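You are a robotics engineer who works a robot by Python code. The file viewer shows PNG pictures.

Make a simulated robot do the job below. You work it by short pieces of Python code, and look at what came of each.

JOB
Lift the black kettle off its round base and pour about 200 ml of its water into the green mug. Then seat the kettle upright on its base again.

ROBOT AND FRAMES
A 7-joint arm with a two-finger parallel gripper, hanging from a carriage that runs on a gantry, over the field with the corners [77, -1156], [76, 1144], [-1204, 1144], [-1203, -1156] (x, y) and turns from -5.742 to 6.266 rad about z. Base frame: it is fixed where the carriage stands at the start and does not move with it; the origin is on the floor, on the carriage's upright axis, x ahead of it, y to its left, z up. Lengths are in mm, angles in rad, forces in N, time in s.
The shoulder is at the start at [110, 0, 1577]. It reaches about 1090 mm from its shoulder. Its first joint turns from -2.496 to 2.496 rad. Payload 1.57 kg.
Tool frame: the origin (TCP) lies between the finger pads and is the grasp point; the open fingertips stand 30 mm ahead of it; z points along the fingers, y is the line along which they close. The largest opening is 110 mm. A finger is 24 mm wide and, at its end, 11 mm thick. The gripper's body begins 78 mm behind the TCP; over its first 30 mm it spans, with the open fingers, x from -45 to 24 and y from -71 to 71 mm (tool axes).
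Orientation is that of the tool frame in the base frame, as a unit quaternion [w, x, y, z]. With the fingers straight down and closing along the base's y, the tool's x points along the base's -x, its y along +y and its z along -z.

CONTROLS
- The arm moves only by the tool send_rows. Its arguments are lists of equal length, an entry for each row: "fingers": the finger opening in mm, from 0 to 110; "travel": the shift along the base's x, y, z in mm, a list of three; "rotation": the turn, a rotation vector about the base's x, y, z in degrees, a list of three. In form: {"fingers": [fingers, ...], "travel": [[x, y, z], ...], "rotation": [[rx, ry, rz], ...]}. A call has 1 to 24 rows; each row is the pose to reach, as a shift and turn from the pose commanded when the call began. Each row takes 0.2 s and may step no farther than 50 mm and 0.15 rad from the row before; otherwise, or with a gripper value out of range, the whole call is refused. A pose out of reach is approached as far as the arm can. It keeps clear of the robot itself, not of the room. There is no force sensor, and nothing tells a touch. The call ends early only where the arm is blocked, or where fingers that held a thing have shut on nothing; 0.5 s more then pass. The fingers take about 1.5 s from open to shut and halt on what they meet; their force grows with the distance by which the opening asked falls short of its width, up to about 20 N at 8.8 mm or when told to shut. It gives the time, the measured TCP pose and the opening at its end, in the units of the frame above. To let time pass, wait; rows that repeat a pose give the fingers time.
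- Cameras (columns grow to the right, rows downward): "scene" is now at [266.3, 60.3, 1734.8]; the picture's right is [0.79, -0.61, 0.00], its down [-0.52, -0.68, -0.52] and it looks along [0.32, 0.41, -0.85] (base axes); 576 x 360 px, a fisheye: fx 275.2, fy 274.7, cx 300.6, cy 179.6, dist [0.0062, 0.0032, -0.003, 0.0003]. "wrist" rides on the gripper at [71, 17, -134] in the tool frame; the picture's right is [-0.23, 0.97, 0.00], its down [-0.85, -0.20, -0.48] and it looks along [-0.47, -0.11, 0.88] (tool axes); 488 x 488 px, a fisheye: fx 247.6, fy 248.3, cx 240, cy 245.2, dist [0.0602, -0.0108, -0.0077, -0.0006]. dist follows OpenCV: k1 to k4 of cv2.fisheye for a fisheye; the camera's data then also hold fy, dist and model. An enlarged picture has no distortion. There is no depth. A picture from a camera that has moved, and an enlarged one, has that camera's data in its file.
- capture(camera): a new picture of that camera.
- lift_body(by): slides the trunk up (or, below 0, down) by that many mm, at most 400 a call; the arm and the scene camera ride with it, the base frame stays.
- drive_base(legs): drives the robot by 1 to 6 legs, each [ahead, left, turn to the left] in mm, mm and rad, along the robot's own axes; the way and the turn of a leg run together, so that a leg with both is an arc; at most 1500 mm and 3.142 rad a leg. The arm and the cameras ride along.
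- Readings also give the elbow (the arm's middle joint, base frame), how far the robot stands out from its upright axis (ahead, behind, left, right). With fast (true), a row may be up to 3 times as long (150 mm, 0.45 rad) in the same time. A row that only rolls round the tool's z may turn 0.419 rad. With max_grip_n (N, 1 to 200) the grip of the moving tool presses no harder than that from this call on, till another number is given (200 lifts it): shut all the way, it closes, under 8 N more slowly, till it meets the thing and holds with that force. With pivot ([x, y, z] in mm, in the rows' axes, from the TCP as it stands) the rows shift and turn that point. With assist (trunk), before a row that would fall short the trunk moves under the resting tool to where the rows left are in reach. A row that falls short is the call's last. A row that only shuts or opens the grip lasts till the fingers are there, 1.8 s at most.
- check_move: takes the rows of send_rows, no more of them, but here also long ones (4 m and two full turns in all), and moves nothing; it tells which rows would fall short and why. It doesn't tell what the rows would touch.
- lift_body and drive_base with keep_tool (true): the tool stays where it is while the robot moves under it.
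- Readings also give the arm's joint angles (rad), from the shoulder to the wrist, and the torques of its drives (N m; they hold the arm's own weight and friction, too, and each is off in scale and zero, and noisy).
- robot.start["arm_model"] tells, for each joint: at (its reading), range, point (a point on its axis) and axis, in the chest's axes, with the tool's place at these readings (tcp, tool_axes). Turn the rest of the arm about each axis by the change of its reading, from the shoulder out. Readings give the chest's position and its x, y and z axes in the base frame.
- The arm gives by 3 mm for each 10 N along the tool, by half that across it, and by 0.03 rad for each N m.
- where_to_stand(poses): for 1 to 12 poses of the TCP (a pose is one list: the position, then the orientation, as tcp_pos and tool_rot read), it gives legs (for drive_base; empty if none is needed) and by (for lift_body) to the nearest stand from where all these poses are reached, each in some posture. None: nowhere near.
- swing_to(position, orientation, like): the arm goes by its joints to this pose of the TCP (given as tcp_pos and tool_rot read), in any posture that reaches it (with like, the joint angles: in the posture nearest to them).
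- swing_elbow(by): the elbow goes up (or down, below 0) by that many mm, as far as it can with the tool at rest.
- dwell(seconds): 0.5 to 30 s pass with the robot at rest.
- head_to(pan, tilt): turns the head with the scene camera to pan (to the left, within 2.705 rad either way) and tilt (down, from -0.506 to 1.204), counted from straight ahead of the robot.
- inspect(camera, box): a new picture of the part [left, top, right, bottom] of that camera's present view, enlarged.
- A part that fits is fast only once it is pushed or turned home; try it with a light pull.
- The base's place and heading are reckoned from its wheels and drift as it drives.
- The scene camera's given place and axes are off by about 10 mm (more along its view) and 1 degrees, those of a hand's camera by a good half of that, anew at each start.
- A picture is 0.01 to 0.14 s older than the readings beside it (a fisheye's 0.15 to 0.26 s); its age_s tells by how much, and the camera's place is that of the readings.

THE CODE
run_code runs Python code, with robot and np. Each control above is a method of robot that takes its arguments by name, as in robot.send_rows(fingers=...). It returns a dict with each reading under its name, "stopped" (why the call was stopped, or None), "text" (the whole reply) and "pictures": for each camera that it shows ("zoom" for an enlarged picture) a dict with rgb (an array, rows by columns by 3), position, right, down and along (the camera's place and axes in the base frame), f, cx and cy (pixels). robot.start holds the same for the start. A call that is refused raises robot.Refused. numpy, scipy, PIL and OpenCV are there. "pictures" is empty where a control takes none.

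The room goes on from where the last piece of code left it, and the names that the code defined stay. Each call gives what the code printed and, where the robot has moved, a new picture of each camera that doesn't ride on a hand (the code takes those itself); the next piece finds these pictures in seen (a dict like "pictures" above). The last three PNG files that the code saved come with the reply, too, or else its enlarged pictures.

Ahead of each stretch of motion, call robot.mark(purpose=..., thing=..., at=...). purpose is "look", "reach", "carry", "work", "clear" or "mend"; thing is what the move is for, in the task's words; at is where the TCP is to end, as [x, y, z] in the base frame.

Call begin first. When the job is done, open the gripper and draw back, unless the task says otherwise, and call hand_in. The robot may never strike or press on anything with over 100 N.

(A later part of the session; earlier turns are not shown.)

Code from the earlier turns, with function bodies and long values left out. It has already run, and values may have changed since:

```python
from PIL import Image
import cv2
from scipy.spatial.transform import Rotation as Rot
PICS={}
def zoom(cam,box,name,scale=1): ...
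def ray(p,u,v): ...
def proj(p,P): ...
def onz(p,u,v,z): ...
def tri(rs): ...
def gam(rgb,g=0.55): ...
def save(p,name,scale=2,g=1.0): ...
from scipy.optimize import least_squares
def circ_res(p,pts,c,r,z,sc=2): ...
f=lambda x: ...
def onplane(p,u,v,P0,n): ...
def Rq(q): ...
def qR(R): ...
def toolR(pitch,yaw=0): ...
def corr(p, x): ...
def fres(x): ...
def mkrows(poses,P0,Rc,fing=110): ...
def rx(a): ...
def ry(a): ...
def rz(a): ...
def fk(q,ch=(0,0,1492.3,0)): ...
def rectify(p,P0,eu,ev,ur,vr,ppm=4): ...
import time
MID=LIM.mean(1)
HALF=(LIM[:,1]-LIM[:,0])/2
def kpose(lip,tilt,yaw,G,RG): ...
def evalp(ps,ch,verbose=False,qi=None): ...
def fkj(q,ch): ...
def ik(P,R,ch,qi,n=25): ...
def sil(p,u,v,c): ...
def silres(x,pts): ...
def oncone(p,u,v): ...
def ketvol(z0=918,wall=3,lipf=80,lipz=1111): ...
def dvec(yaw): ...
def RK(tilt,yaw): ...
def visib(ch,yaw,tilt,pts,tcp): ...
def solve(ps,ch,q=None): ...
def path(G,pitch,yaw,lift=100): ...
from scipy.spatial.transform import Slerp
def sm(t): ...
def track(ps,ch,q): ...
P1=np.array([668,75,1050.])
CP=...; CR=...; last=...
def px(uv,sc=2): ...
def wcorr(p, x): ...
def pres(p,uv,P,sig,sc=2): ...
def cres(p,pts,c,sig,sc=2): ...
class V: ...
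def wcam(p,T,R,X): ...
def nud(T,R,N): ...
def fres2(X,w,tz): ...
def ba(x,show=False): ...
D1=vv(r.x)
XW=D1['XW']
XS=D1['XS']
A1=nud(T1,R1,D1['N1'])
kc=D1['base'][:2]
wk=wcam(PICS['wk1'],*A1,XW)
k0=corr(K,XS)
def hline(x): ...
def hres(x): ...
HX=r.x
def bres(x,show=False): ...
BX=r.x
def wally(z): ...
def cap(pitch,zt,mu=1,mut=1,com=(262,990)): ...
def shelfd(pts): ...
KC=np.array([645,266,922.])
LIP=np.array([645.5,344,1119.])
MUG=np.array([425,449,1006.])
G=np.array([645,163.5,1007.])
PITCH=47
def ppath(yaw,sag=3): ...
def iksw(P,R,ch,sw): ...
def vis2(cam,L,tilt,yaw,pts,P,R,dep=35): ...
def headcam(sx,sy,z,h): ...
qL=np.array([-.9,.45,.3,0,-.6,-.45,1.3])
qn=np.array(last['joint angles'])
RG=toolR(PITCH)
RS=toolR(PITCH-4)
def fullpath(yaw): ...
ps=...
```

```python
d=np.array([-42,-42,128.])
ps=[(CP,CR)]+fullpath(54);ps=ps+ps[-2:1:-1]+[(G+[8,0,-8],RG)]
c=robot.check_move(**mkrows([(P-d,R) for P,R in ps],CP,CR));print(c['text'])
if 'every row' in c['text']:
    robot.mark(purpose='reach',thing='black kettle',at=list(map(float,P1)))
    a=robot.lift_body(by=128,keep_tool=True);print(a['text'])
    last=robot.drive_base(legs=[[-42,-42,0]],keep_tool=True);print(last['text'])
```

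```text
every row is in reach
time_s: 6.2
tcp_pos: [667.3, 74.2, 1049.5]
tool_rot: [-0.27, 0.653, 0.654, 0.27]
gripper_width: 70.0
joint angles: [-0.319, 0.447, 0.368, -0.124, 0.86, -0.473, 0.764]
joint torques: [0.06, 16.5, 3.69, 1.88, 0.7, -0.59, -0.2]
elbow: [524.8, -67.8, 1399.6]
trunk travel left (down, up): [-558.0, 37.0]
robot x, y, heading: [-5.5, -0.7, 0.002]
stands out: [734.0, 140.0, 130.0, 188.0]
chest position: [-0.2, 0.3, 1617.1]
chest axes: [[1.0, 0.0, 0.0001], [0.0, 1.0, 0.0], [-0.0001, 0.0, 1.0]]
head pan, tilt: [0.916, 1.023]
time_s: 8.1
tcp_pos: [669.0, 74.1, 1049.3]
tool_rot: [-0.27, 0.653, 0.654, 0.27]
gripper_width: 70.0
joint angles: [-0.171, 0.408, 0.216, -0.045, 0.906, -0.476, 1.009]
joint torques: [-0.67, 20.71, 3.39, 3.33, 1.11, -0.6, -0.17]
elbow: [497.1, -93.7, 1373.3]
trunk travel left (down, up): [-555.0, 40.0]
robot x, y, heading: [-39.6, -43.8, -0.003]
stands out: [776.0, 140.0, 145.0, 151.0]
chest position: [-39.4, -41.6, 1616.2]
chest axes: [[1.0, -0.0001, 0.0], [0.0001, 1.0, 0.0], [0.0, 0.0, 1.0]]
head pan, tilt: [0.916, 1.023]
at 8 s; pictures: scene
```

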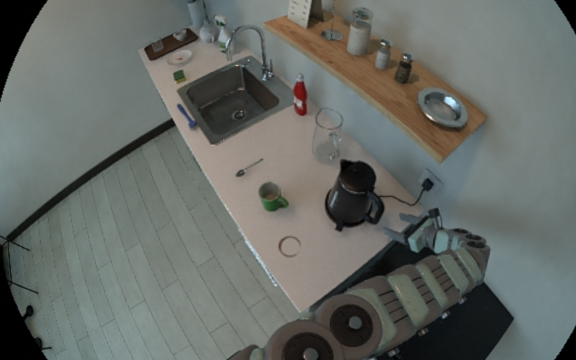

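```python
def gray(p):
    if 'gray' not in p: p['gray']=np.log(cv2.cvtColor(p['rgb'],cv2.COLOR_RGB2GRAY).astype(np.float32)+12)
    return p['gray']
def patch(p,P,e1,e2,half,step):
    g=np.arange(-half,half+1)*step;U,Vv=np.meshgrid(g,g);X=P+U.reshape(-1,1)*e1+Vv.reshape(-1,1)*e2
    uv=proj(p,X).astype(np.float32)
    return cv2.remap(gray(p),uv[:,0].reshape(U.shape),uv[:,1].reshape(U.shape),cv2.INTER_CUBIC,borderMode=cv2.BORDER_REPLICATE)
def match(pa,pb,P,n=None,size=12,search=10):
    n=np.array(n,float) if n is not None else (pa['position']-P);n=n/np.linalg.norm(n)
    e1=np.cross(n,[0.3,1,0.1]);e1/=np.linalg.norm(e1);e2=np.cross(n,e1);step=size/30;k=int(search/step)
    A=patch(pa,P,e1,e2,30,step);B=patch(pb,P,e1,e2,30+k,step)
    M=cv2.matchTemplate(B,A,cv2.TM_CCOEFF_NORMED);j,i=np.unravel_index(M.argmax(),M.shape)
    return proj(pb,P+(i-k)*step*e1+(j-k)*step*e2)[0],M.max()
w1c=wcam(PICS['w1'],*A1,XW);ZC=D1['zc'][0]
hg=D1['hg'].reshape(2,3);swc=D1['sw'].reshape(4,3).mean(0)
WP=[(hg[0],None,8),(hg[1],None,8),(swc,[0,0,1],18),(np.r_[D1['st'][:2],ZC],[0,0,1],45),(np.r_[D1['cc'],ZC],[0,0,1],25),(onz(w1c,*px((48,632)),ZC),[0,0,1],30),(D1['mr'][:3],None,45),(onz(w1c,*px((800,428)),ZC+3),[0,0,1],20)]
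def locate(pb,T,R,ref,pts,search=10):
    ms=[match(ref,wcam(pb,T,R,XW),P,n,sz,search) for P,n,sz in pts]
    f=lambda N:np.concatenate([(proj(wcam(pb,*nud(T,R,N),XW),P[0])[0]-m[0])/.4 for P,m in zip(pts,ms) if m[1]>.7]+[N[:3]/20,N[3:]/.01])
    r=least_squares(f,np.zeros(6),loss='soft_l1',x_scale='jac');print('scores',np.round([m[1] for m in ms],2),'res px',np.round(r.fun[:-6]*.4,1));return r.x
T2=np.array(last['tcp_pos']);R2=Rq(last['tool_rot'])
PICS['w2']=robot.capture(camera='wrist')['pictures']['wrist']
N=locate(PICS['w2'],T2,R2,w1c,WP);print(N,nud(T2,R2,N)[0],A1[0],np.degrees((nud(T2,R2,N)[1]*toolR(45).inv()).as_rotvec()))
```

```text
scores [0.96 0.98 0.99 0.99 1.   0.87 0.99 0.99] res px [ 0.4 -0.1 -0.3  0.1 -0.2  0.2 -0.2 -0.   0.1 -0.2  0.1 -0.1  0.  -0.1  0.1  0.2]
[-0.733  0.694  1.179  0.    -0.002 -0.006] [ 668.267   74.794 1050.479] [ 668.265   73.937 1049.5  ] [-0.102 -0.126 -0.282]
at 8 s; pictures: none, as the robot has not moved
```

```python
print(cap(47,993))
G=np.array([644.7,*cap(47,993)[:2]]);RG=toolR(47,-0.3)
CP=np.array([668.3,74.8,1050.3]);CR=toolR(45,-0.2)
n=11;ps=[];sl=Slerp([0,1],Rot.concatenate([CR,RG]))
for i in range(1,n+1):
    t=i/n;ps.append((CP+(G-CP)*[sm(t/.45),sm(t)**1.15,sm(t)],sl(sm(t))))
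print(np.round([p[0] for p in ps]))
rows=mkrows(ps,CP,CR,[70]*6+[62,54,48,48,48])
c=robot.check_move(**rows);print(c['text'])
if 'every row' in c['text']:
    robot.mark(purpose='reach',thing='black kettle',at=list(map(float,G)))
    last=robot.send_rows(**rows);print(last['text']);CP,CR=ps[-1];ST3=last
    PICS['w3']=robot.capture(camera='wrist')['pictures']['wrist'];save(PICS['w3'],'w3',2,0.6)
    p=zoom('scene',[315,150,415,250],'k3',2);save(p,'k3',2,0.6)
    p=zoom('wrist',[160,140,320,300],'f4',2);save(p,'f4',2,0.5)
```

```text
[ 163.5 1006.8    2.7   24.9    8.1   51.8]
[[ 666.   76. 1049.]
 [ 660.   80. 1047.]
 [ 653.   87. 1042.]
 [ 647.   97. 1037.]
 [ 645.  109. 1032.]
 [ 645.  121. 1026.]
 [ 645.  134. 1020.]
 [ 645.  145. 1015.]
 [ 645.  155. 1011.]
 [ 645.  161. 1008.]
 [ 645.  164. 1007.]]
every row is in reach
time_s: 10.7
tcp_pos: [647.4, 162.2, 1005.3]
tool_rot: [-0.259, 0.659, 0.657, 0.258]
gripper_width: 47.6
joint angles: [-0.274, 0.417, 0.175, -0.099, 0.962, -0.391, 0.974]
joint torques: [0.66, 19.97, 3.45, 1.38, 0.61, -0.31, -0.12]
elbow: [495.5, -25.9, 1360.2]
joints allow a turn about the tool's z of: [1.92, -4.363]
trunk travel left (down, up): [-555.0, 40.0]
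robot x, y, heading: [-39.7, -43.9, -0.003]
stands out: [754.0, 140.0, 234.0, 100.0]
chest position: [-39.4, -41.7, 1616.2]
chest axes: [[1.0, -0.0001, 0.0], [0.0001, 1.0, 0.0], [0.0, 0.0, 1.0]]
head pan, tilt: [0.916, 1.023]
k3 {'position': array([ 225.6,   18.3, 1860.2]), 'right': array([ 0.793, -0.609,  0.   ]), 'down': array([-0.52 , -0.677, -0.52 ]), 'along': array([ 0.317,  0.413, -0.854]), 'f': 1444.3, 'cx': -76.3, 'cy': 169.6, 'age_s': 0.192} (576, 576, 3)
f4 {'position': array([ 662.7,  121.8, 1152. ]), 'right': array([ 0.973, -0.168, -0.157]), 'down': array([-0.202, -0.951, -0.233]), 'along': array([-0.11 ,  0.259, -0.96 ]), 'f': 695.1, 'cx': 243.8, 'cy': 323.6, 'age_s': 0.246} (488, 488, 3)
at 11 s; pictures: scene, w3.png, k3.png, f4.png
```

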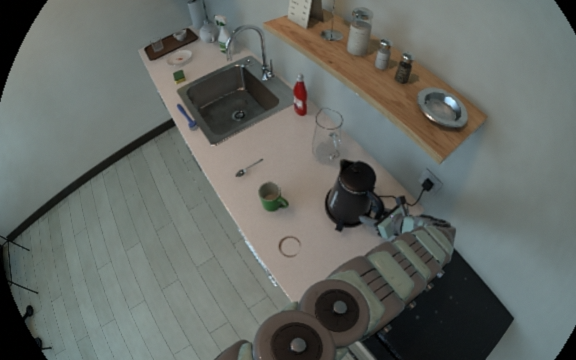

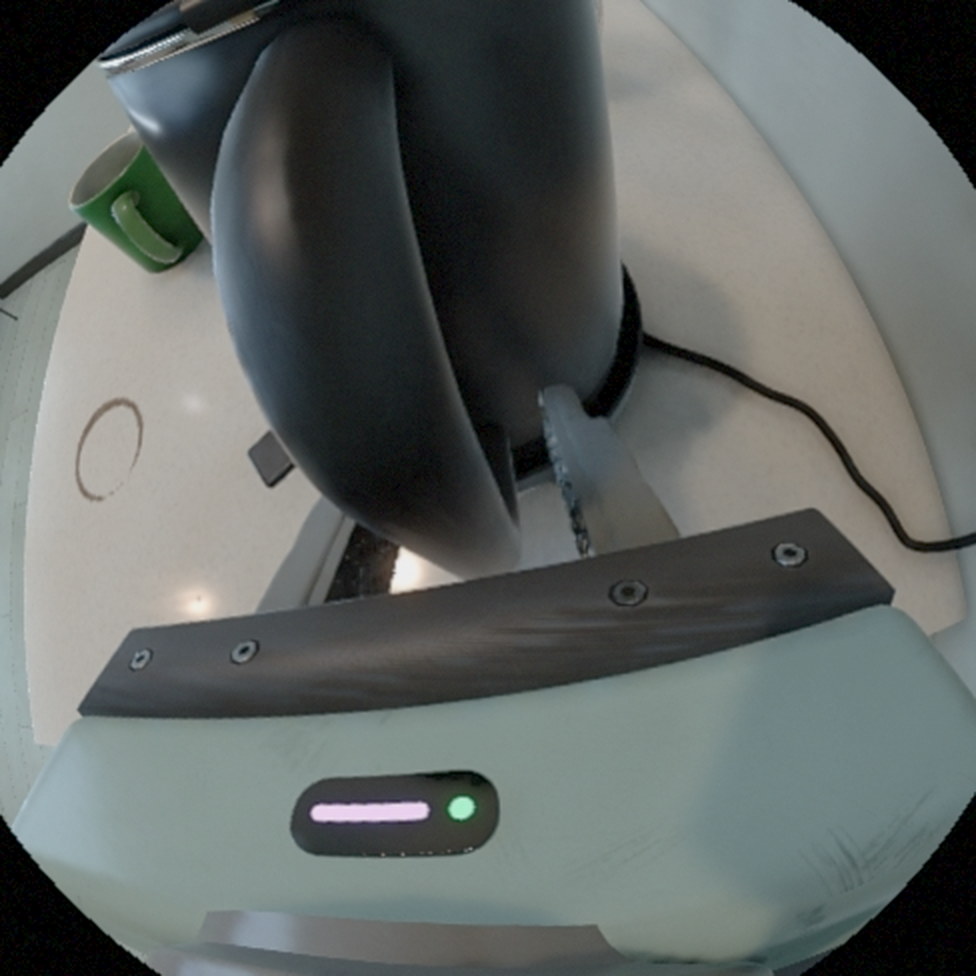

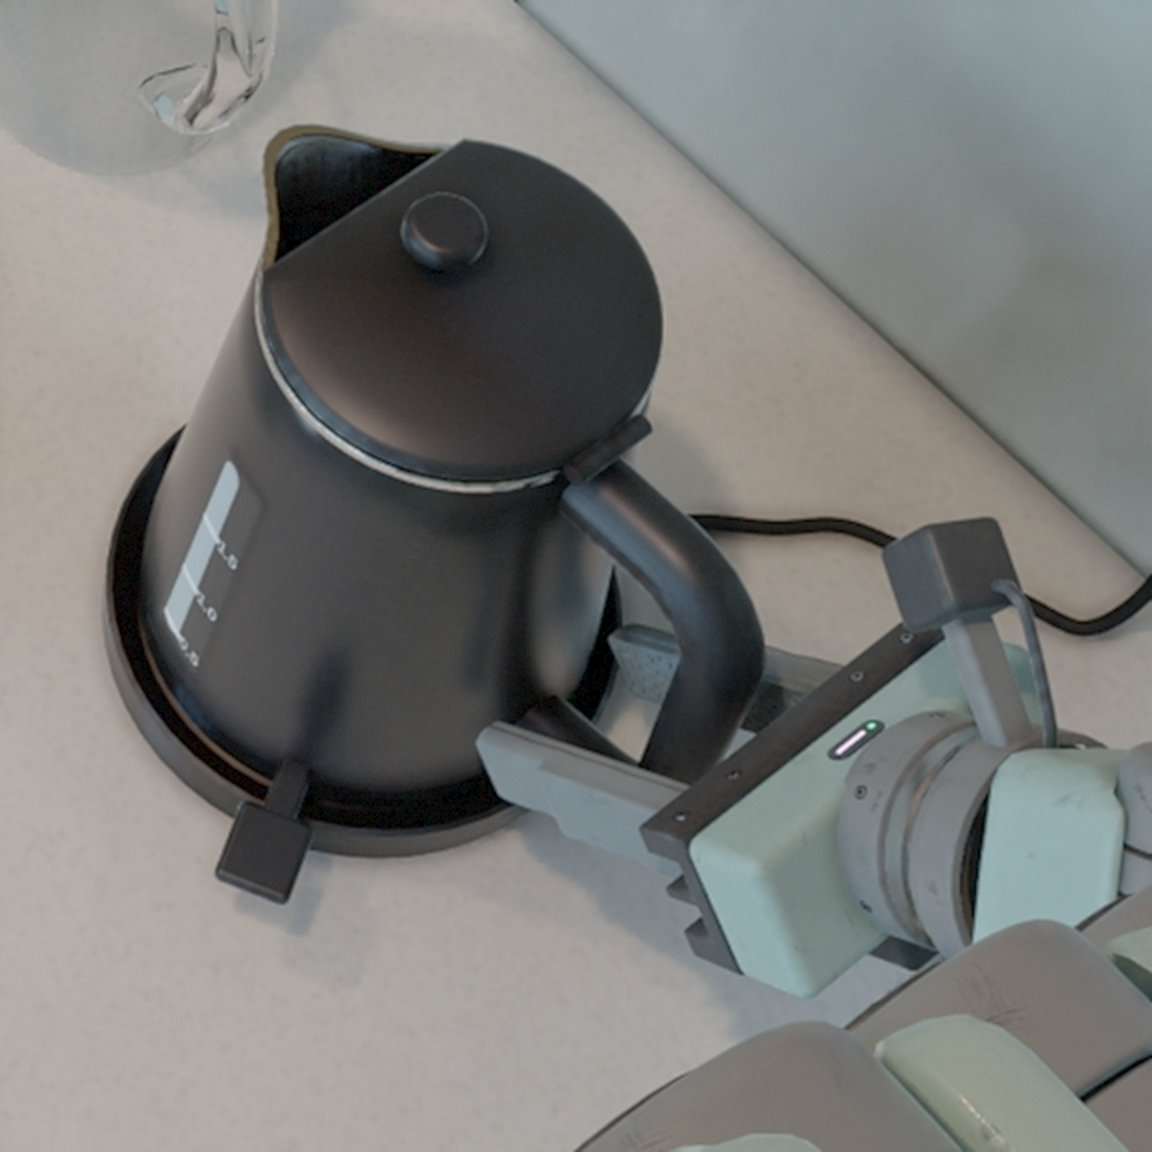

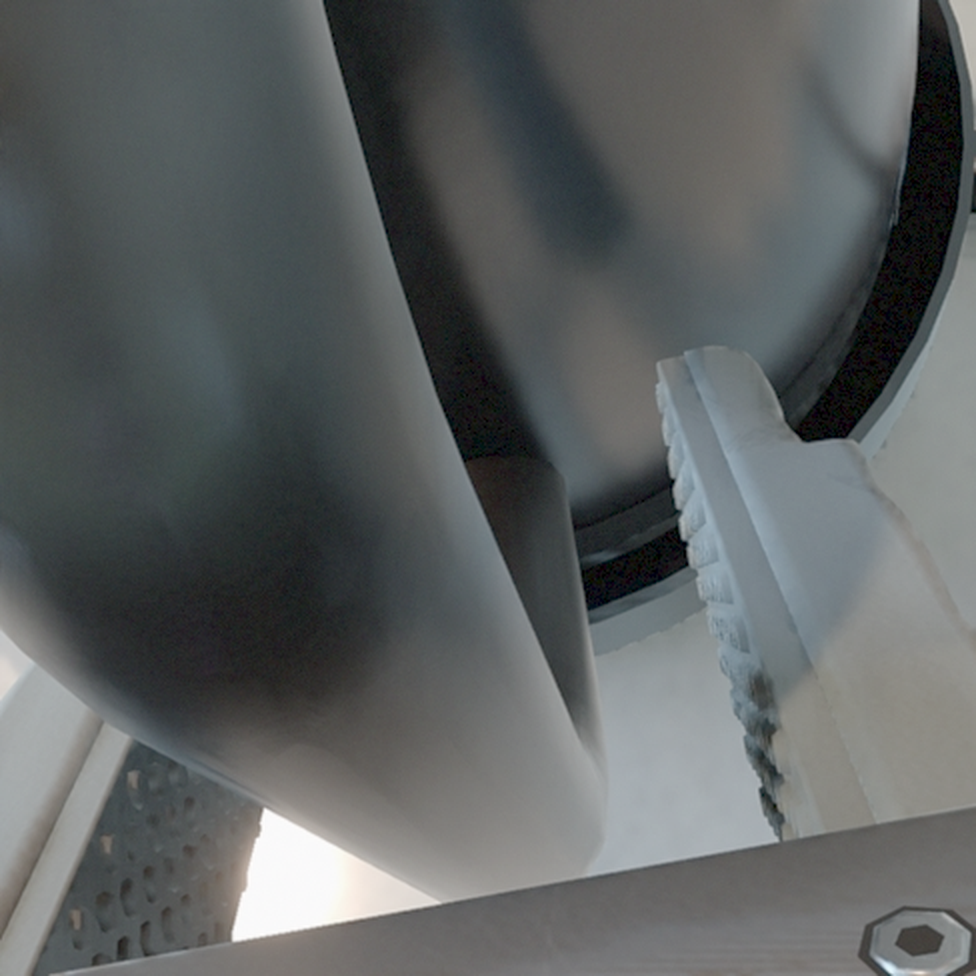

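```python
T3=np.array(ST3['tcp_pos']);R3=Rq(ST3['tool_rot'])
WP3=[WP[i] for i in [3,4,5,6,7]]
ms=[match(w1c,wcam(PICS['w3'],G,RG,XW),P,n,sz,10) for P,n,sz in WP3];print([round(float(m[1]),2) for m in ms])
def onbody(p,uv):
    zs=np.arange(1117,900,-.1);o,d=ray(p,*px(uv));P=o+np.outer((zs-o[2])/d[2],d);t=(zs-930)/187
    return P[np.argmax(np.hypot(P[:,0]-BX[3],P[:,1]-BX[4])<BX[0]+(BX[1]-BX[0])*t+4*BX[2]*t*(1-t)+.5)]
knob=tri([ray(k0,*px((557,207))),ray(wk,*px((572,70)))]);print(knob)
gau=onbody(k0,(245,660));print(gau,[onbody(corr(PICS['g0'],XS),uv) for uv in [(475,695),(506,618),(542,527)]])
KP=[(hg.mean(0),[0,0,1],18),(swc,[0,0,1],16),(knob[0],None,14),(onz(k0,*px((352,105)),1119),[0,0,1],12),(gau,[-.96,.27,.11],22),(onz(k0,*px((330,262)),1120),[0,0,1],9),(onz(k0,*px((578,102)),1123),[0,0,1],9)]
ks=[match(k0,corr(PICS['k3'],XS),P,n,sz,10) for P,n,sz in KP];print([round(float(m[1]),2) for m in ks])
sx_,sz_,sa,sb=D1['scr'];HP=np.array([[sx_,sa,sz_],[sx_,sb,sz_],[sx_,-sb,sz_],[sx_,-sa,sz_],D1['led']])
def f(x,show=False):
    A=nud(G,RG,x[:6]);w3=wcam(PICS['w3'],*A,XW);f4=wcam(PICS['f4'],*A,XW);k3=wcorr(corr(PICS['k3'],XS),x[6:12])
    C=hline(HX);sc=np.array([HX[3]/HX[2],1,1]);hs=[]
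    for p,uv in [(f4,u) for u in [(325,0),(385,240),(465,460),(545,660),(608,800),(50,676),(260,805),(430,898)]]+[(w3,u) for u in [(214,200),(228,320),(395,120),(245,80)]]:
        o,d=ray(p,*px(uv));d=d*sc;d/=np.linalg.norm(d);hs.append(np.linalg.norm(np.cross((C-o)*sc,d),axis=1).min()-HX[3])
    r=[np.concatenate([(proj(w3,P[0])[0]-m[0])/.6 for P,m in zip(WP3,ms) if m[1]>.7]),cres(f4,[(590,622),(640,604),(690,578),(862,452),(905,390),(945,310),(968,220),(970,130),(955,40)],D1['base'],1),np.array(hs),
       np.concatenate([pres(k3,m[0],P[0],.7,1) for P,m in zip(KP,ks) if m[1]>.7]),
       np.concatenate([pres(k3,uv,A[0]+A[1].apply(h),.5) for uv,h in zip([(906,637),(856,676),(733,775),(681,818),(872,726),(609,640),(497,721)],list(HP)+[[11.5,24,30],[11.5,-24,30]])]),x[6:9]/3,x[9:12]/.004]
    if show:
        for a in r:print(np.round(a,1))
    return np.concatenate(r)
r=least_squares(f,np.zeros(12),x_scale='jac',loss='soft_l1');f(r.x,True);print(r.x);A3=nud(G,RG,r.x[:6]);NS=r.x[6:]
print('tool',A3[0]);hl=A3[1].inv().apply(hline(HX)-A3[0]);print('handle in pads',hl[(abs(hl[:,0])<12)&(hl[:,2]<0)][[0,-1]])
f4=wcam(PICS['f4'],*A3,XW)
def bodygap(P):t=(P[2]-930)/187;return np.hypot(P[0]-BX[3],P[1]-BX[4])-(BX[0]+(BX[1]-BX[0])*t+4*BX[2]*t*(1-t))
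print('gaps',[bodygap(A3[0]+A3[1].apply([12,y,30])) for y in [-11.5,11.5]])
print('bottom radius',[round(float(np.hypot(*(onz(f4,*px(uv),935)[:2]-BX[3:5]))),1) for uv in [(582,568),(630,553),(675,527),(800,428),(840,375),(875,300),(900,200)]])
print('bar root',onz(f4,*px((490,456)),976), wally(976)-1)
```

```text
[0.98, 0.72, 0.59, 0.84, 0.81]
(array([ 645.621,  279.221, 1147.289]), [0.14968451407209368, 0.149684514071887])
[ 573.171  279.804 1005.2  ] [array([571.394, 285.774, 970.6  ]), array([ 573.958,  284.718, 1001.8  ]), array([ 577.561,  284.281, 1034.2  ])]
[0.98, 0.99, 0.9, 0.99, 0.99, 1.0, 1.0]
[-0.6 -0.6  0.7  0.1  1.2 -0.5 -2.6 -5.8]
[-0.9 -0.7 -1.   0.7  0.4  0.4 -0.  -0.6 -0.7]
[-0.  -0.3 -9.2 -5.5 -1.1 -0.1  0.5 -0.5 -1.4 -0.9 -0.1  0.3]
[ 0.  -0.1 -0.   0.1  0.   0.  -0.1 -0.1 -0.1  0.3 -0.3  0.1  0.3 -0.4 -0.  -0.2 -0.  -0.1  0.1  0.1  0.1]
[ 0.6 -0.5  0.3  0.7 -0.3  0.4 -0.1  0.3 -0.  -0.9  1.  -0.3 -0.  -0.6 -0.1 -1.2  0.2 -0.6  0.2  0.6  0.2]
[ 0.2  0.2 -0.9]
[ 0.3 -0.1 -0.1]
[ 1.841 -1.032 -0.064  0.005  0.004 -0.003  0.681  0.725 -2.627  0.001 -0.    -0.   ]
tool [ 646.541  162.468 1006.736]
handle in pads [[ 11.352  -1.815 -37.894]
 [-11.951  -1.685 -17.371]]
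gaps [np.float64(0.4610541214222792), np.float64(1.2367990225734502)]
bottom radius [78.8, 79.5, 79.2, 79.7, 79.5, 78.7, 78.1]
bar root [648.433 191.56  976.   ] 190.20357972291666
at 11 s; pictures: none, as the robot has not moved
```

```python
CP=A3[0].copy()   # commanded pose, kept in the frame of the measurements
GP=CP+[-1.7,1.5,0]
robot.mark(purpose='reach',thing='black kettle',at=list(map(float,GP)))
last=robot.send_rows(**mkrows([(GP,CR),(GP,CR)],CP,CR,[38,0]));CP=GP.copy();print(last['text']);ST4=last
p=zoom('scene',[315,150,415,250],'k4',2);save(p,'k4',2,0.6)
p=zoom('wrist',[160,140,320,300],'f5',2);save(p,'f5',2,0.5)
PICS['w4']=robot.capture(camera='wrist')['pictures']['wrist']
p=zoom('wrist',[40,0,200,100],'wh4',2);save(p,'wh4',2,0.6)
```

```text
time_s: 11.8
tcp_pos: [644.5, 164.5, 1007.0]
tool_rot: [-0.257, 0.659, 0.658, 0.259]
gripper_width: 23.0
joint angles: [-0.284, 0.428, 0.182, -0.117, 0.967, -0.382, 0.937]
joint torques: [1.09, 20.25, 2.5, 3.44, 0.94, -0.15, -0.11]
elbow: [498.5, -22.6, 1365.9]
joints allow a turn about the tool's z of: [1.92, -4.363]
trunk travel left (down, up): [-555.0, 40.0]
robot x, y, heading: [-39.7, -43.9, -0.003]
stands out: [751.0, 140.0, 235.0, 100.0]
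chest position: [-39.5, -41.7, 1616.2]
chest axes: [[1.0, 0.0, 0.0], [0.0, 1.0, 0.0], [0.0, 0.0, 1.0]]
head pan, tilt: [0.916, 1.023]
k4 {'position': array([ 225.6,   18.3, 1860.1]), 'right': array([ 0.793, -0.609,  0.   ]), 'down': array([-0.52 , -0.677, -0.52 ]), 'along': array([ 0.317,  0.413, -0.854]), 'f': 1444.3, 'cx': -76.3, 'cy': 169.6, 'age_s': 0.178} (576, 576, 3)
f5 {'position': array([ 660.2,  125.5, 1152.7]), 'right': array([ 0.974, -0.168, -0.154]), 'down': array([-0.201, -0.952, -0.232]), 'along': array([-0.108,  0.257, -0.961]), 'f': 695.1, 'cx': 243.8, 'cy': 323.6, 'age_s': 0.232} (488, 488, 3)
wh4 {'position': array([ 660.2,  125.5, 1152.7]), 'right': array([ 0.974, -0.168, -0.154]), 'down': array([-0.201, -0.952, -0.232]), 'along': array([-0.108,  0.257, -0.961]), 'f': 248.4, 'cx': 532.5, 'cy': 532.5, 'age_s': 0.232} (488, 488, 3)
at 12 s; pictures: scene, k4.png, f5.png, wh4.png
```

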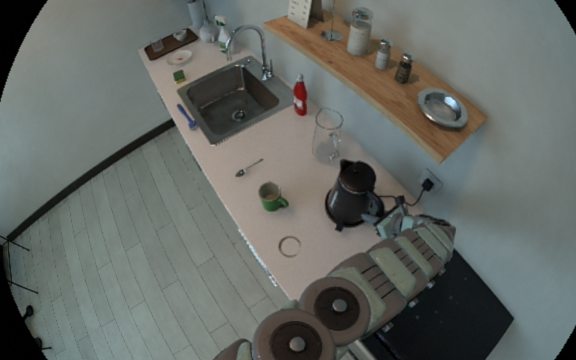

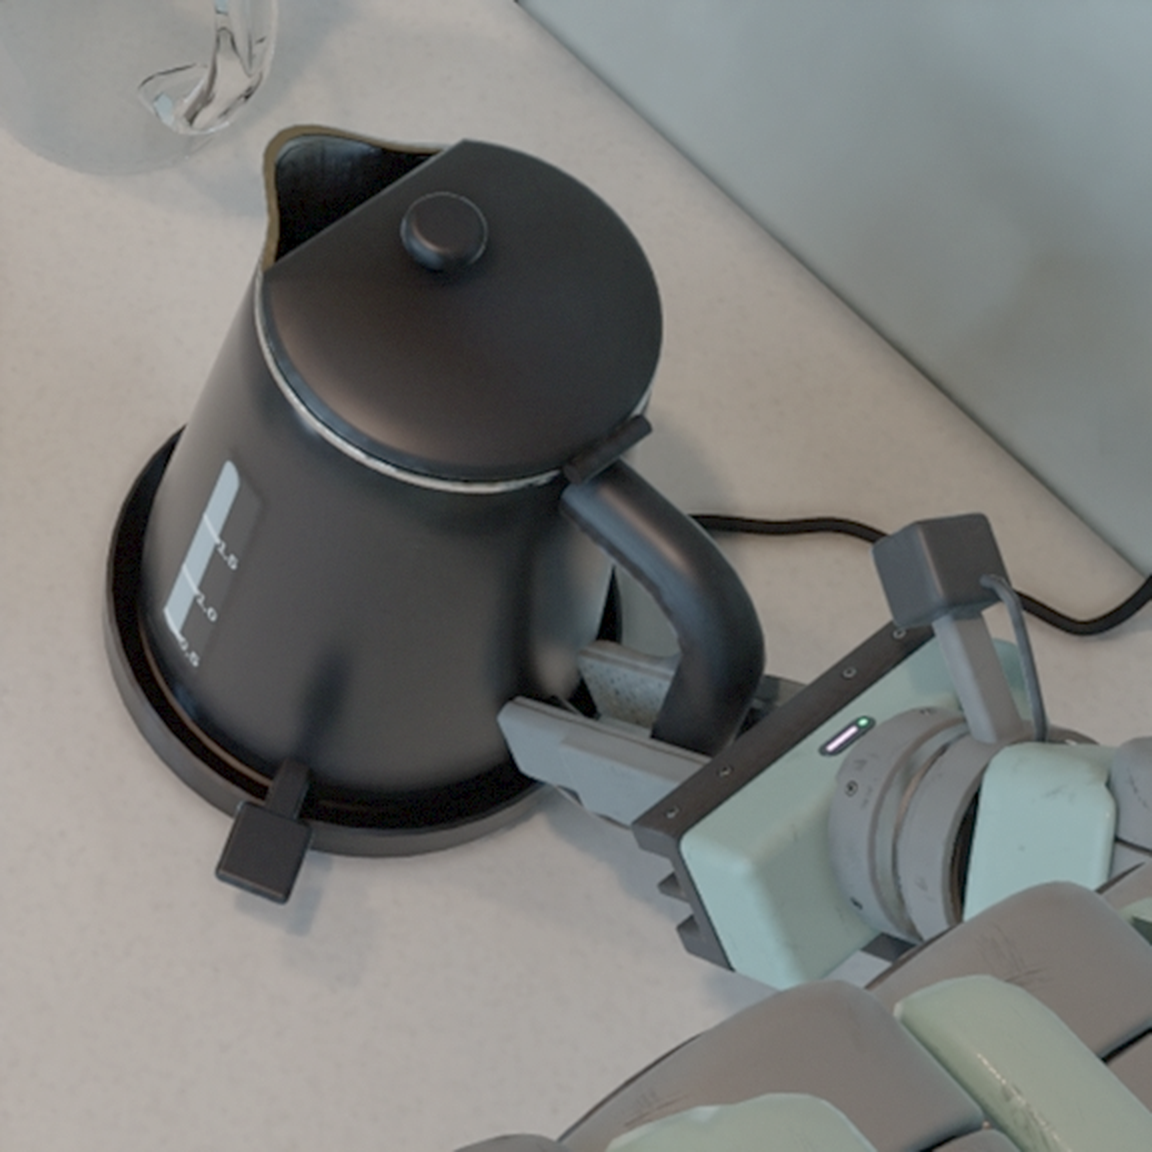

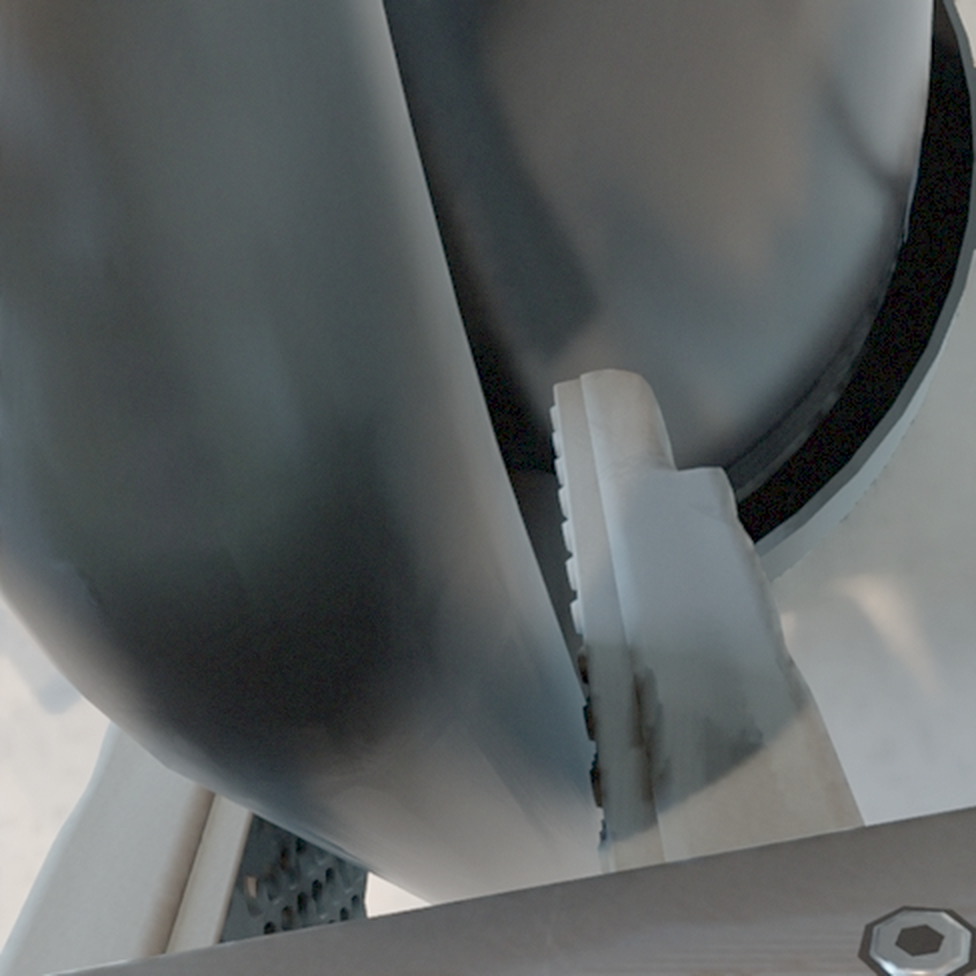

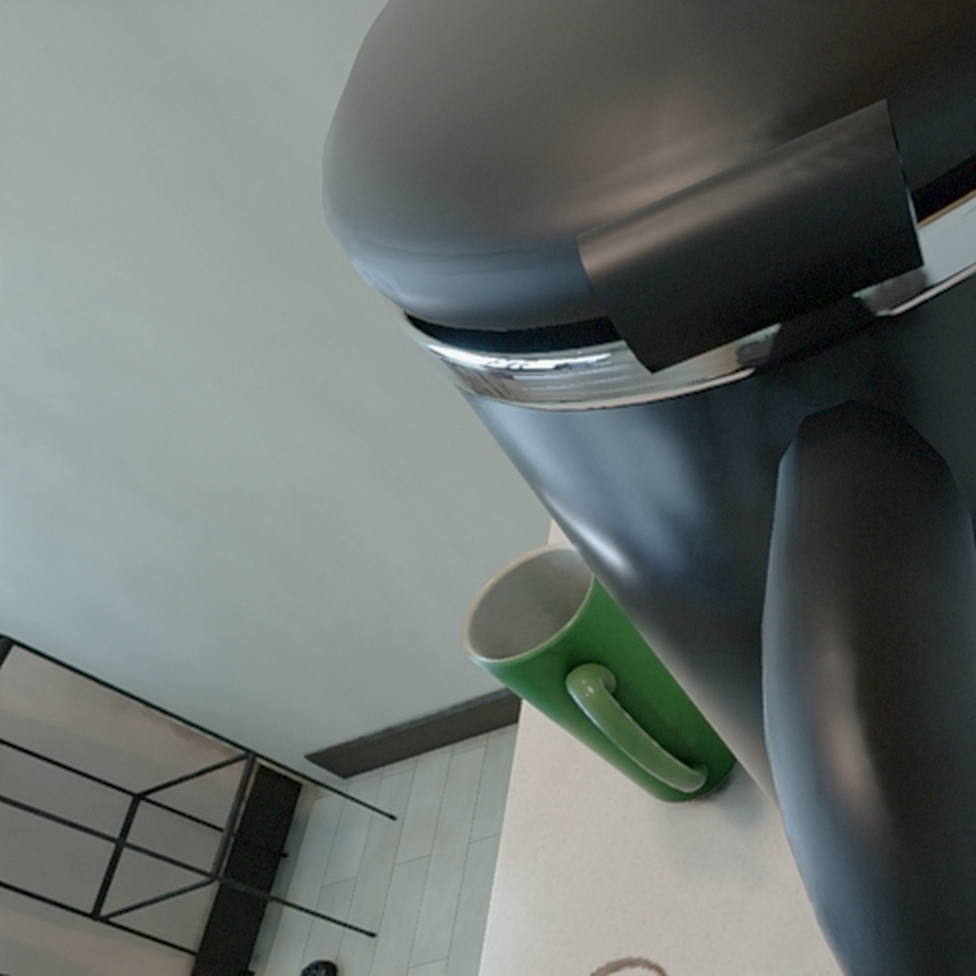

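```python
ps=[(GP+[0,0,z],RK(-t,0)*RG) for z,t in zip([1,3,6,11,18,25,31,34,35],[.8,1.8,2.7,3.3,3.7,4,4,4,4])]
robot.mark(purpose='carry',thing='black kettle',at=list(map(float,ps[-1][0])))
last=robot.send_rows(**mkrows(ps,CP,CR,0));CP,CR=ps[-1];print(last['text']);ST5=last
p=zoom('scene',[315,150,415,250],'k5',2)
p=zoom('wrist',[160,140,320,300],'f6',2)
PICS['w5']=robot.capture(camera='wrist')['pictures']['wrist']
p=zoom('wrist',[40,0,200,100],'wh5',2)
save(PICS['k5'],'k5',2,0.6);save(PICS['f6'],'f6',2,0.5);save(p,'wh5',2,0.6)
```

```text
time_s: 14.1
tcp_pos: [643.6, 164.0, 1037.2]
tool_rot: [-0.274, 0.654, 0.65, 0.274]
gripper_width: 23.0
joint angles: [-0.288, 0.466, 0.208, -0.161, 0.976, -0.384, 0.852]
joint torques: [1.08, 40.66, 2.02, 10.95, 2.86, -5.61, -0.17]
elbow: [503.4, -27.4, 1399.8]
joints allow a turn about the tool's z of: [2.094, -4.363]
trunk travel left (down, up): [-555.0, 40.0]
robot x, y, heading: [-39.7, -43.9, -0.003]
stands out: [750.0, 140.0, 235.0, 100.0]
chest position: [-41.9, -41.7, 1616.8]
chest axes: [[1.0, 0.0, -0.0009], [0.0, 1.0, -0.0004], [0.0009, 0.0004, 1.0]]
head pan, tilt: [0.916, 1.023]
k5 {'position': array([ 225.3,   18.2, 1859.8]), 'right': array([ 0.793, -0.609, -0.001]), 'down': array([-0.52 , -0.678, -0.52 ]), 'along': array([ 0.316,  0.413, -0.854]), 'f': 1444.3, 'cx': -76.3, 'cy': 169.6, 'age_s': 0.2} (576, 576, 3)
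f6 {'position': array([ 660.4,  117.3, 1180.6]), 'right': array([ 0.973, -0.161, -0.164]), 'down': array([-0.203, -0.94 , -0.276]), 'along': array([-0.11 ,  0.302, -0.947]), 'f': 695.1, 'cx': 243.8, 'cy': 323.6, 'age_s': 0.254} (488, 488, 3)
wh5 {'position': array([ 660.4,  117.3, 1180.6]), 'right': array([ 0.973, -0.161, -0.164]), 'down': array([-0.203, -0.94 , -0.276]), 'along': array([-0.11 ,  0.302, -0.947]), 'f': 248.4, 'cx': 532.5, 'cy': 532.5, 'age_s': 0.254} (488, 488, 3)
at 14 s; pictures: scene, k5.png, f6.png, wh5.png
```

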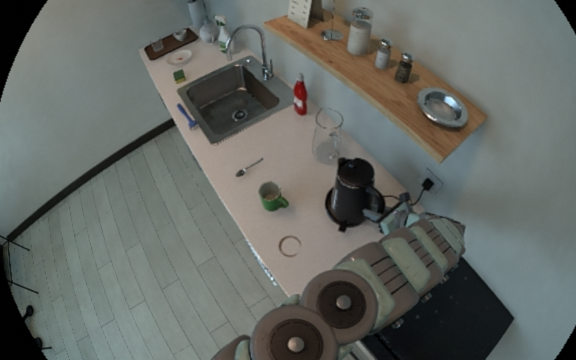

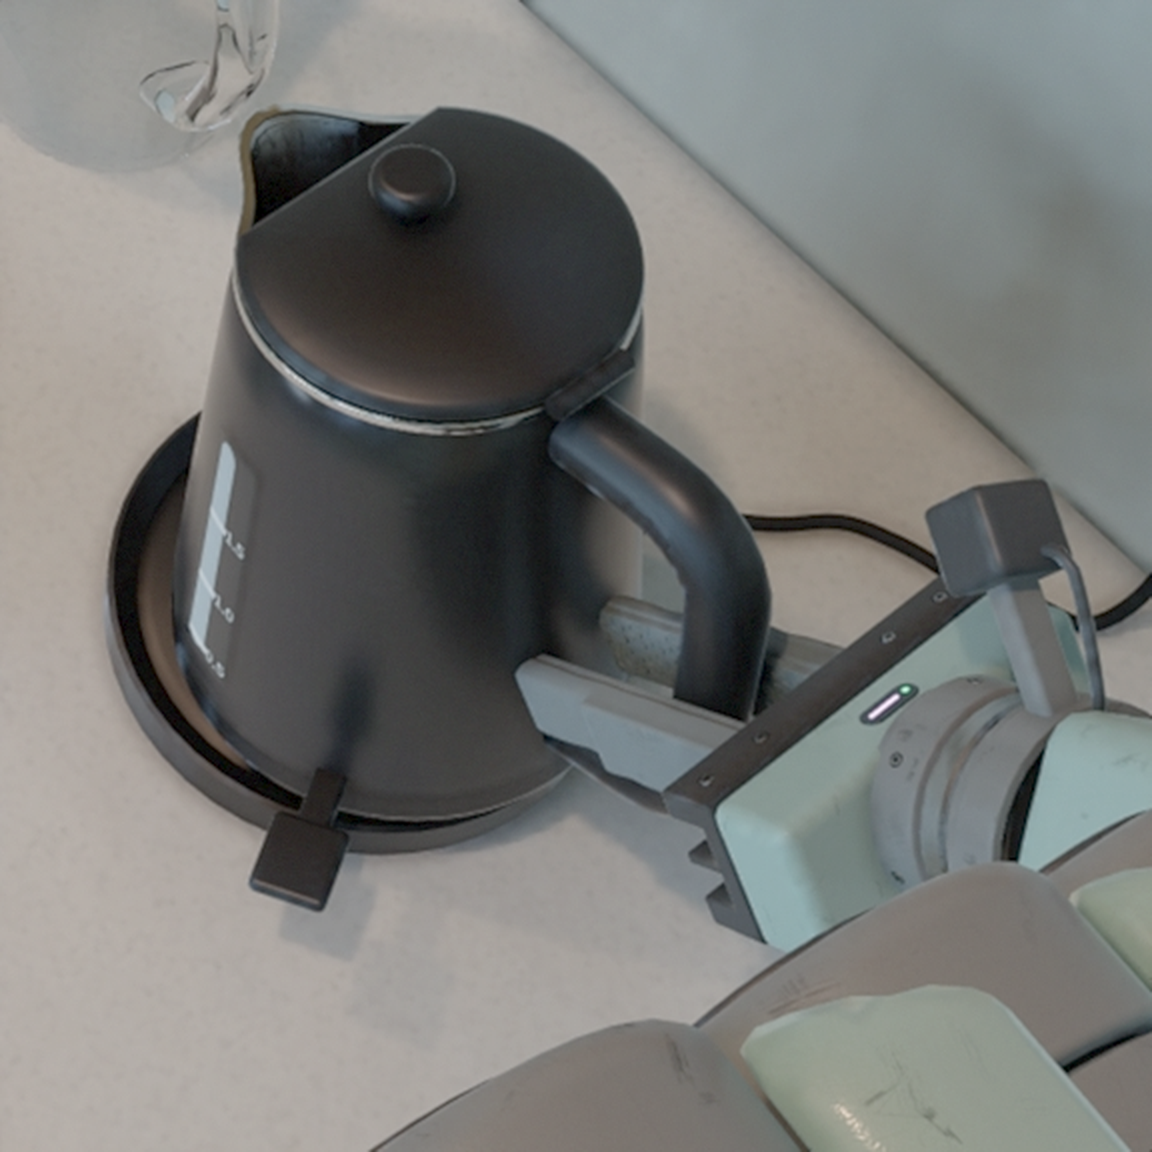

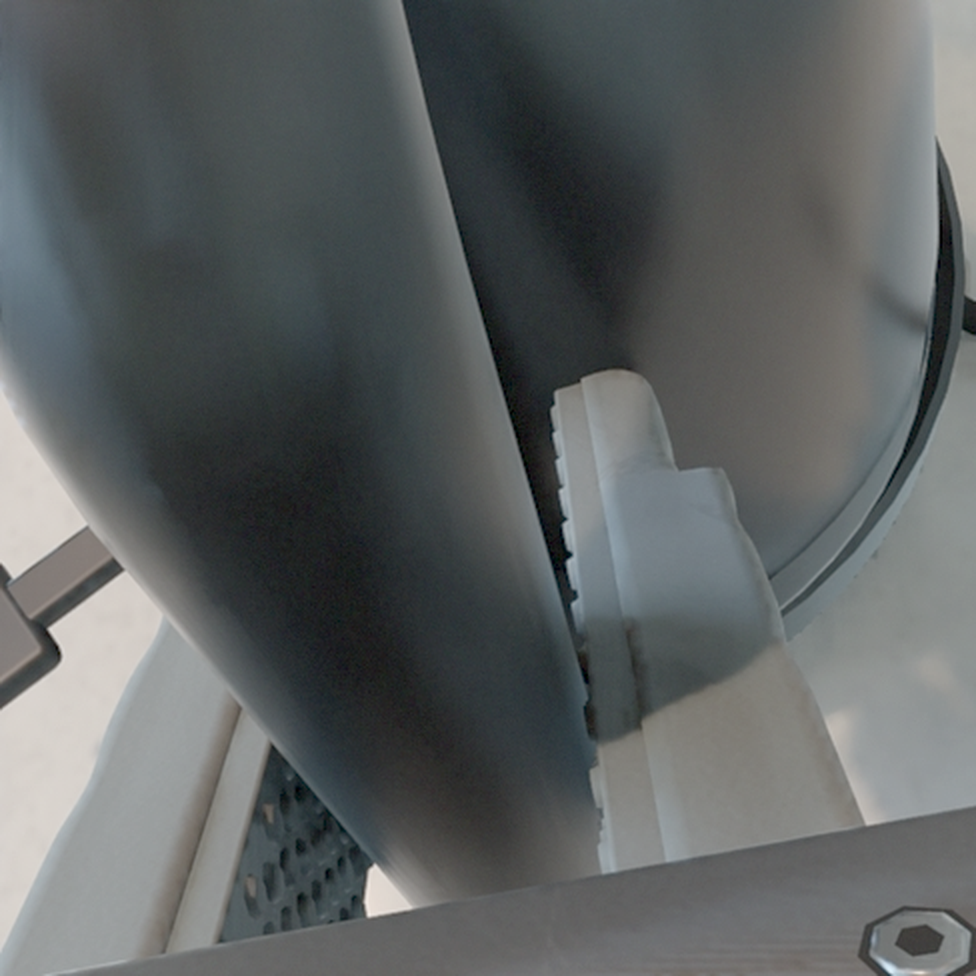

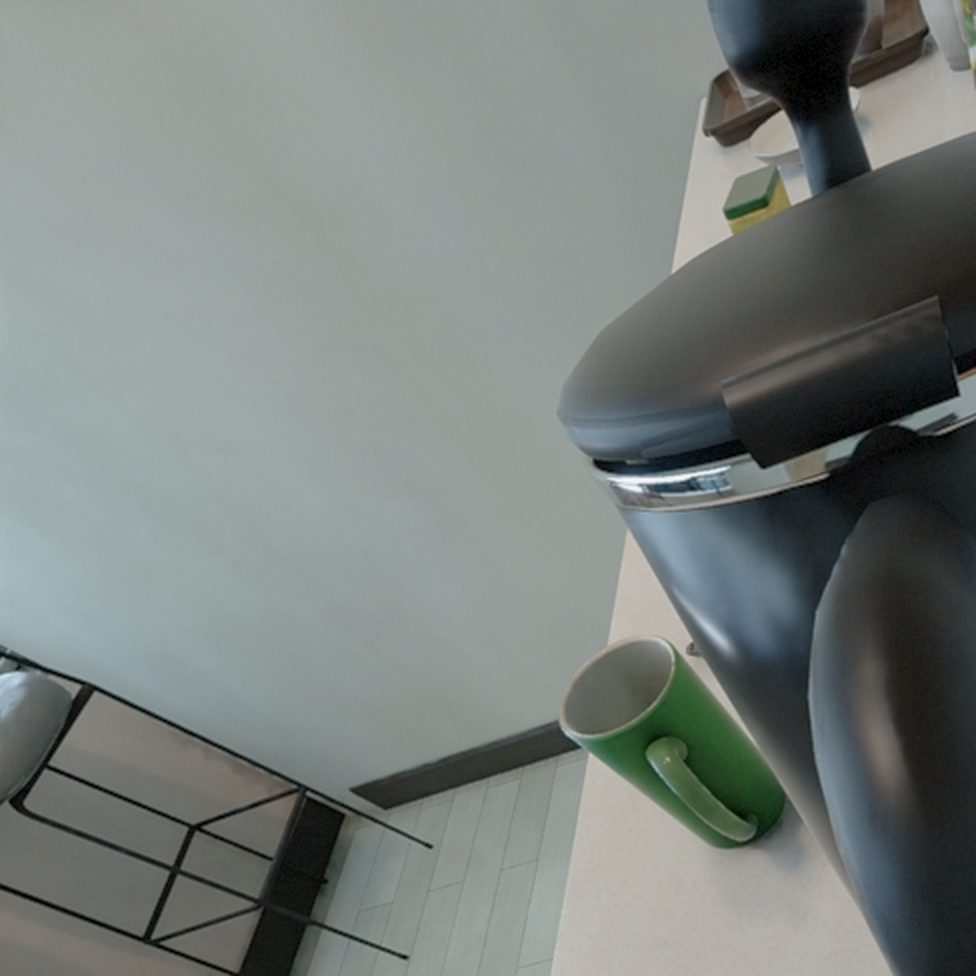

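```python
SCN=lambda p:wcorr(corr(p,XS),NS)
k4=SCN(PICS['k4'])
SP=[(np.r_[D1['st'][:2],ZC],[0,0,1],45)]
def fitpose(p,pts3,uvs,T,R,sc=1,sig=(30,.3),extra=None):
    f=lambda x:np.concatenate([pres(p,uv,nud(T,R,x)[0]+nud(T,R,x)[1].apply(P),.4,sc) for P,uv in zip(pts3,uvs)]+[x[:3]/sig[0],x[3:]/sig[1]]+([extra(*nud(T,R,x))] if extra else []))
    r=least_squares(f,np.zeros(6),x_scale='jac',loss='soft_l1');return *nud(T,R,r.x),np.abs(r.fun).max()
# kettle points relative to the grip point GP, in the seated pose
KN=dict(hl=(574,474),hr=(643,426),knob=(445,230),ll=(265,272),lr=(465,140),sw1=(243,800),sw2=(310,826),sw3=(287,897),sw4=(217,872),g1=(172,622),g2=(190,580),g3=(210,528))
KZ=dict(hl=1124,hr=1124,knob=1147.3,ll=1122,lr=1122,sw1=950.5,sw2=950.5,sw3=950.5,sw4=950.5,g1=970.6,g2=1001.8,g3=1034.2)
K3={k:onz(k4,*px(KN[k]),KZ[k])-GP for k in KN};print({k:np.round(v+GP) for k,v in K3.items()})
o5=dict(hl=(557,409),hr=(627,360),knob=(412,183),ll=(240,236),lr=(440,108),sw1=(279,812),sw2=(349,835),sw3=(323,905),sw4=(251,882),g1=(198,643),g2=(206,584),g3=(217,521))
A4=(GP,RG)
h4=fitpose(k4,HP,[(898,633),(849,672),(725,771),(672,814),(863,721)],GP,RG,2,(1,.004));print('hand4',h4[0],np.degrees((h4[1]*RG.inv()).as_rotvec()))
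k5=SCN(PICS['k5'])
print('base in k5',least_squares(lambda x:cres(k5,[(200,412),(150,460),(118,525),(110,590),(125,665),(165,735),(230,790),(370,830),(440,827)],np.r_[x,D1['base'][2:]],1),kc).x, 'k4',least_squares(lambda x:cres(k4,[(184,427),(148,465),(116,530),(109,595),(125,670),(165,738),(230,792),(370,830),(440,828)],np.r_[x,D1['base'][2:]],1),kc).x)
h5=fitpose(k5,HP,[(939,597),(888,637),(760,737),(706,780),(905,690)],np.array(ST5['tcp_pos']),Rq(ST5['tool_rot']),2,(1.5,.004));print('hand5',h5[0],np.degrees((h5[1]*RG.inv()).as_rotvec()))
# hinge corners seen by the hand camera
w4=wcam(PICS['wh4'],*h4[:2],XW)
def near(p,uv,P):o,d=ray(p,*px(uv));return o+d*((P-o)@d)
HG=[near(w4,uv,hg[i])-GP for uv,i in [((578,237),0),((652,373),0),((885,100),1),((923,264),1)]];print(np.round(np.array(HG)+GP,1))
w5=wcam(PICS['wh5'],*h5[:2],XW)
ex=lambda T,R:np.concatenate([pres(w5,uv,T+R.apply(P),.5) for P,uv in zip(HG,[(722,382),(762,468),(937,296),(959,396)])])
for e in [None,ex]:
    k=fitpose(k5,[K3[n] for n in o5],list(o5.values()),GP+[0,0,30],RK(8,0),2,extra=e);print('kettle',k[0],np.degrees(k[1].as_rotvec()),k[2])
K5=k;print('in hand',np.degrees((k[1]*(h5[1]*RG.inv()).inv()).as_rotvec()))
print('front bottom',k[0]+k[1].apply(np.array([645,344,924])-GP),'rear',k[0]+k[1].apply(np.array([645,187,924])-GP))
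for y in [-11.5,11.5]:
    Pt=GP+k[1].inv().apply(h5[0]+h5[1].apply([12,y,30])-k[0]);print('tip on kettle',Pt,bodygap(Pt))
hl=h5[1].inv().apply(k[0]+k[1].apply(hline(HX)-GP)-h5[0]);print('handle in pads',hl[(abs(hl[:,0])<12)&(hl[:,2]<0)][[0,-1]])
def torq(st,com):
    P,R,pts,J=fkj(np.array(st['joint angles']),(*st['chest position'],0));return J[2]+np.cross(com-P,[0,0,1])@J[3:]/300
com=k[0]+k[1].apply(np.array([645,266,985])-GP);dt=np.array(ST5['joint torques'])-(np.array(ST4['joint torques'])+ST3['joint torques'])/2
print(dt,torq(ST5,com)/1e3,dt/torq(ST5,com)*1e3)
```

```text
{'hl': array([ 632.,  206., 1124.]), 'hr': array([ 658.,  205., 1124.]), 'knob': array([ 646.,  279., 1147.]), 'll': array([ 609.,  310., 1122.]), 'lr': array([ 688.,  309., 1122.]), 'sw1': array([556., 230., 950.]), 'sw2': array([567., 210., 950.]), 'sw3': array([545., 197., 950.]), 'sw4': array([533., 217., 950.]), 'g1': array([572., 287., 971.]), 'g2': array([ 574.,  285., 1002.]), 'g3': array([ 578.,  285., 1034.])}
hand4 [ 645.268  164.12  1007.255] [-0.046 -0.039  0.115]
base in k5 [645.331 266.687] k4 [646.054 266.98 ]
hand5 [ 643.98   164.13  1037.856] [ 2.576  0.079 -0.056]
[[ 631.5  206.3 1125.6]
 [ 631.5  204.5 1119.1]
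 [ 659.   205.5 1125.8]
 [ 659.   203.8 1119.3]]
kettle [ 643.595  158.721 1033.615] [-8.736  0.108  0.147] 4.2287277960019765
kettle [ 643.75   158.823 1033.306] [-8.763  0.17   0.16 ] 4.188018548633181
in hand [-11.339   0.092   0.226]
front bottom [643.14  324.148 924.109] rear [643.613 168.981 948.027]
tip on kettle [ 633.85   199.991 1004.301] -6.295740810264732
tip on kettle [ 656.849  199.787 1004.305] -5.886368181583222
handle in pads [[ 11.349  -0.137 -37.354]
 [-11.368  -0.124 -23.971]]
code35:34: RuntimeWarning: divide by zero encountered in divide
  print(dt,torq(ST5,com)/1e3,dt/torq(ST5,com)*1e3)
[ 0.205 20.55  -0.955  8.54   2.085 -5.38  -0.055] [ 0.     1.799 -0.044  0.743  0.215 -0.53  -0.001] [    inf  11.426  21.521  11.49    9.686  10.157 101.585]
at 14 s; pictures: none, as the robot has not moved
```

```python
for n in o5:print(n,np.round(proj(k5,K5[0]+K5[1].apply(K3[n]))[0]*2+.5-o5[n],1),end=' ')
print()
for P,uv in zip(HG,[(722,382),(762,468),(937,296),(959,396)]):print(np.round(proj(w5,K5[0]+K5[1].apply(P))[0]*2+.5-uv,1),end=' ')
p=zoom('wrist',[235,185,285,235],'t5',2);save(p,'t5',2,0.55)
p=zoom('scene',[352,195,392,235],'ts5',2);save(p,'ts5',2,0.55)
Image.fromarray(np.hstack([gam(PICS['w4']['rgb'],.6),gam(PICS['w5']['rgb'],.6)])).resize((1952,976),Image.LANCZOS).save('w45.png')
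```

```text
hl [-0.4 -0.9] hr [-0.4 -0.2] knob [ 0.5 -4.3] ll [0.9 4.2] lr [0.8 0.9] sw1 [-1.1  0.4] sw2 [-1.4 -0.2] sw3 [2.3 0.1] sw4 [1.4 1.6] g1 [-1.1 -6.2] g2 [ 0.2 -0.2] g3 [-0.6 -0.6] 
[0.3 1.4] [-1.8  1.4] [0.7 1. ] [ 0.4 -1.4] t5 {'position': array([ 660.4,  117.3, 1180.6]), 'right': array([ 0.973, -0.161, -0.164]), 'down': array([-0.203, -0.94 , -0.276]), 'along': array([-0.11 ,  0.302, -0.947]), 'f': 1820.4, 'cx': 92.8, 'cy': 507.6, 'age_s': 0.254} (488, 488, 3)
ts5 {'position': array([ 225.3,   18.2, 1859.8]), 'right': array([ 0.793, -0.609, -0.001]), 'down': array([-0.52 , -0.678, -0.52 ]), 'along': array([ 0.316,  0.413, -0.854]), 'f': 2148.8, 'cx': -290.7, 'cy': -1.2, 'age_s': 0.2} (576, 576, 3)
at 14 s; pictures: t5.png, ts5.png, w45.png
```

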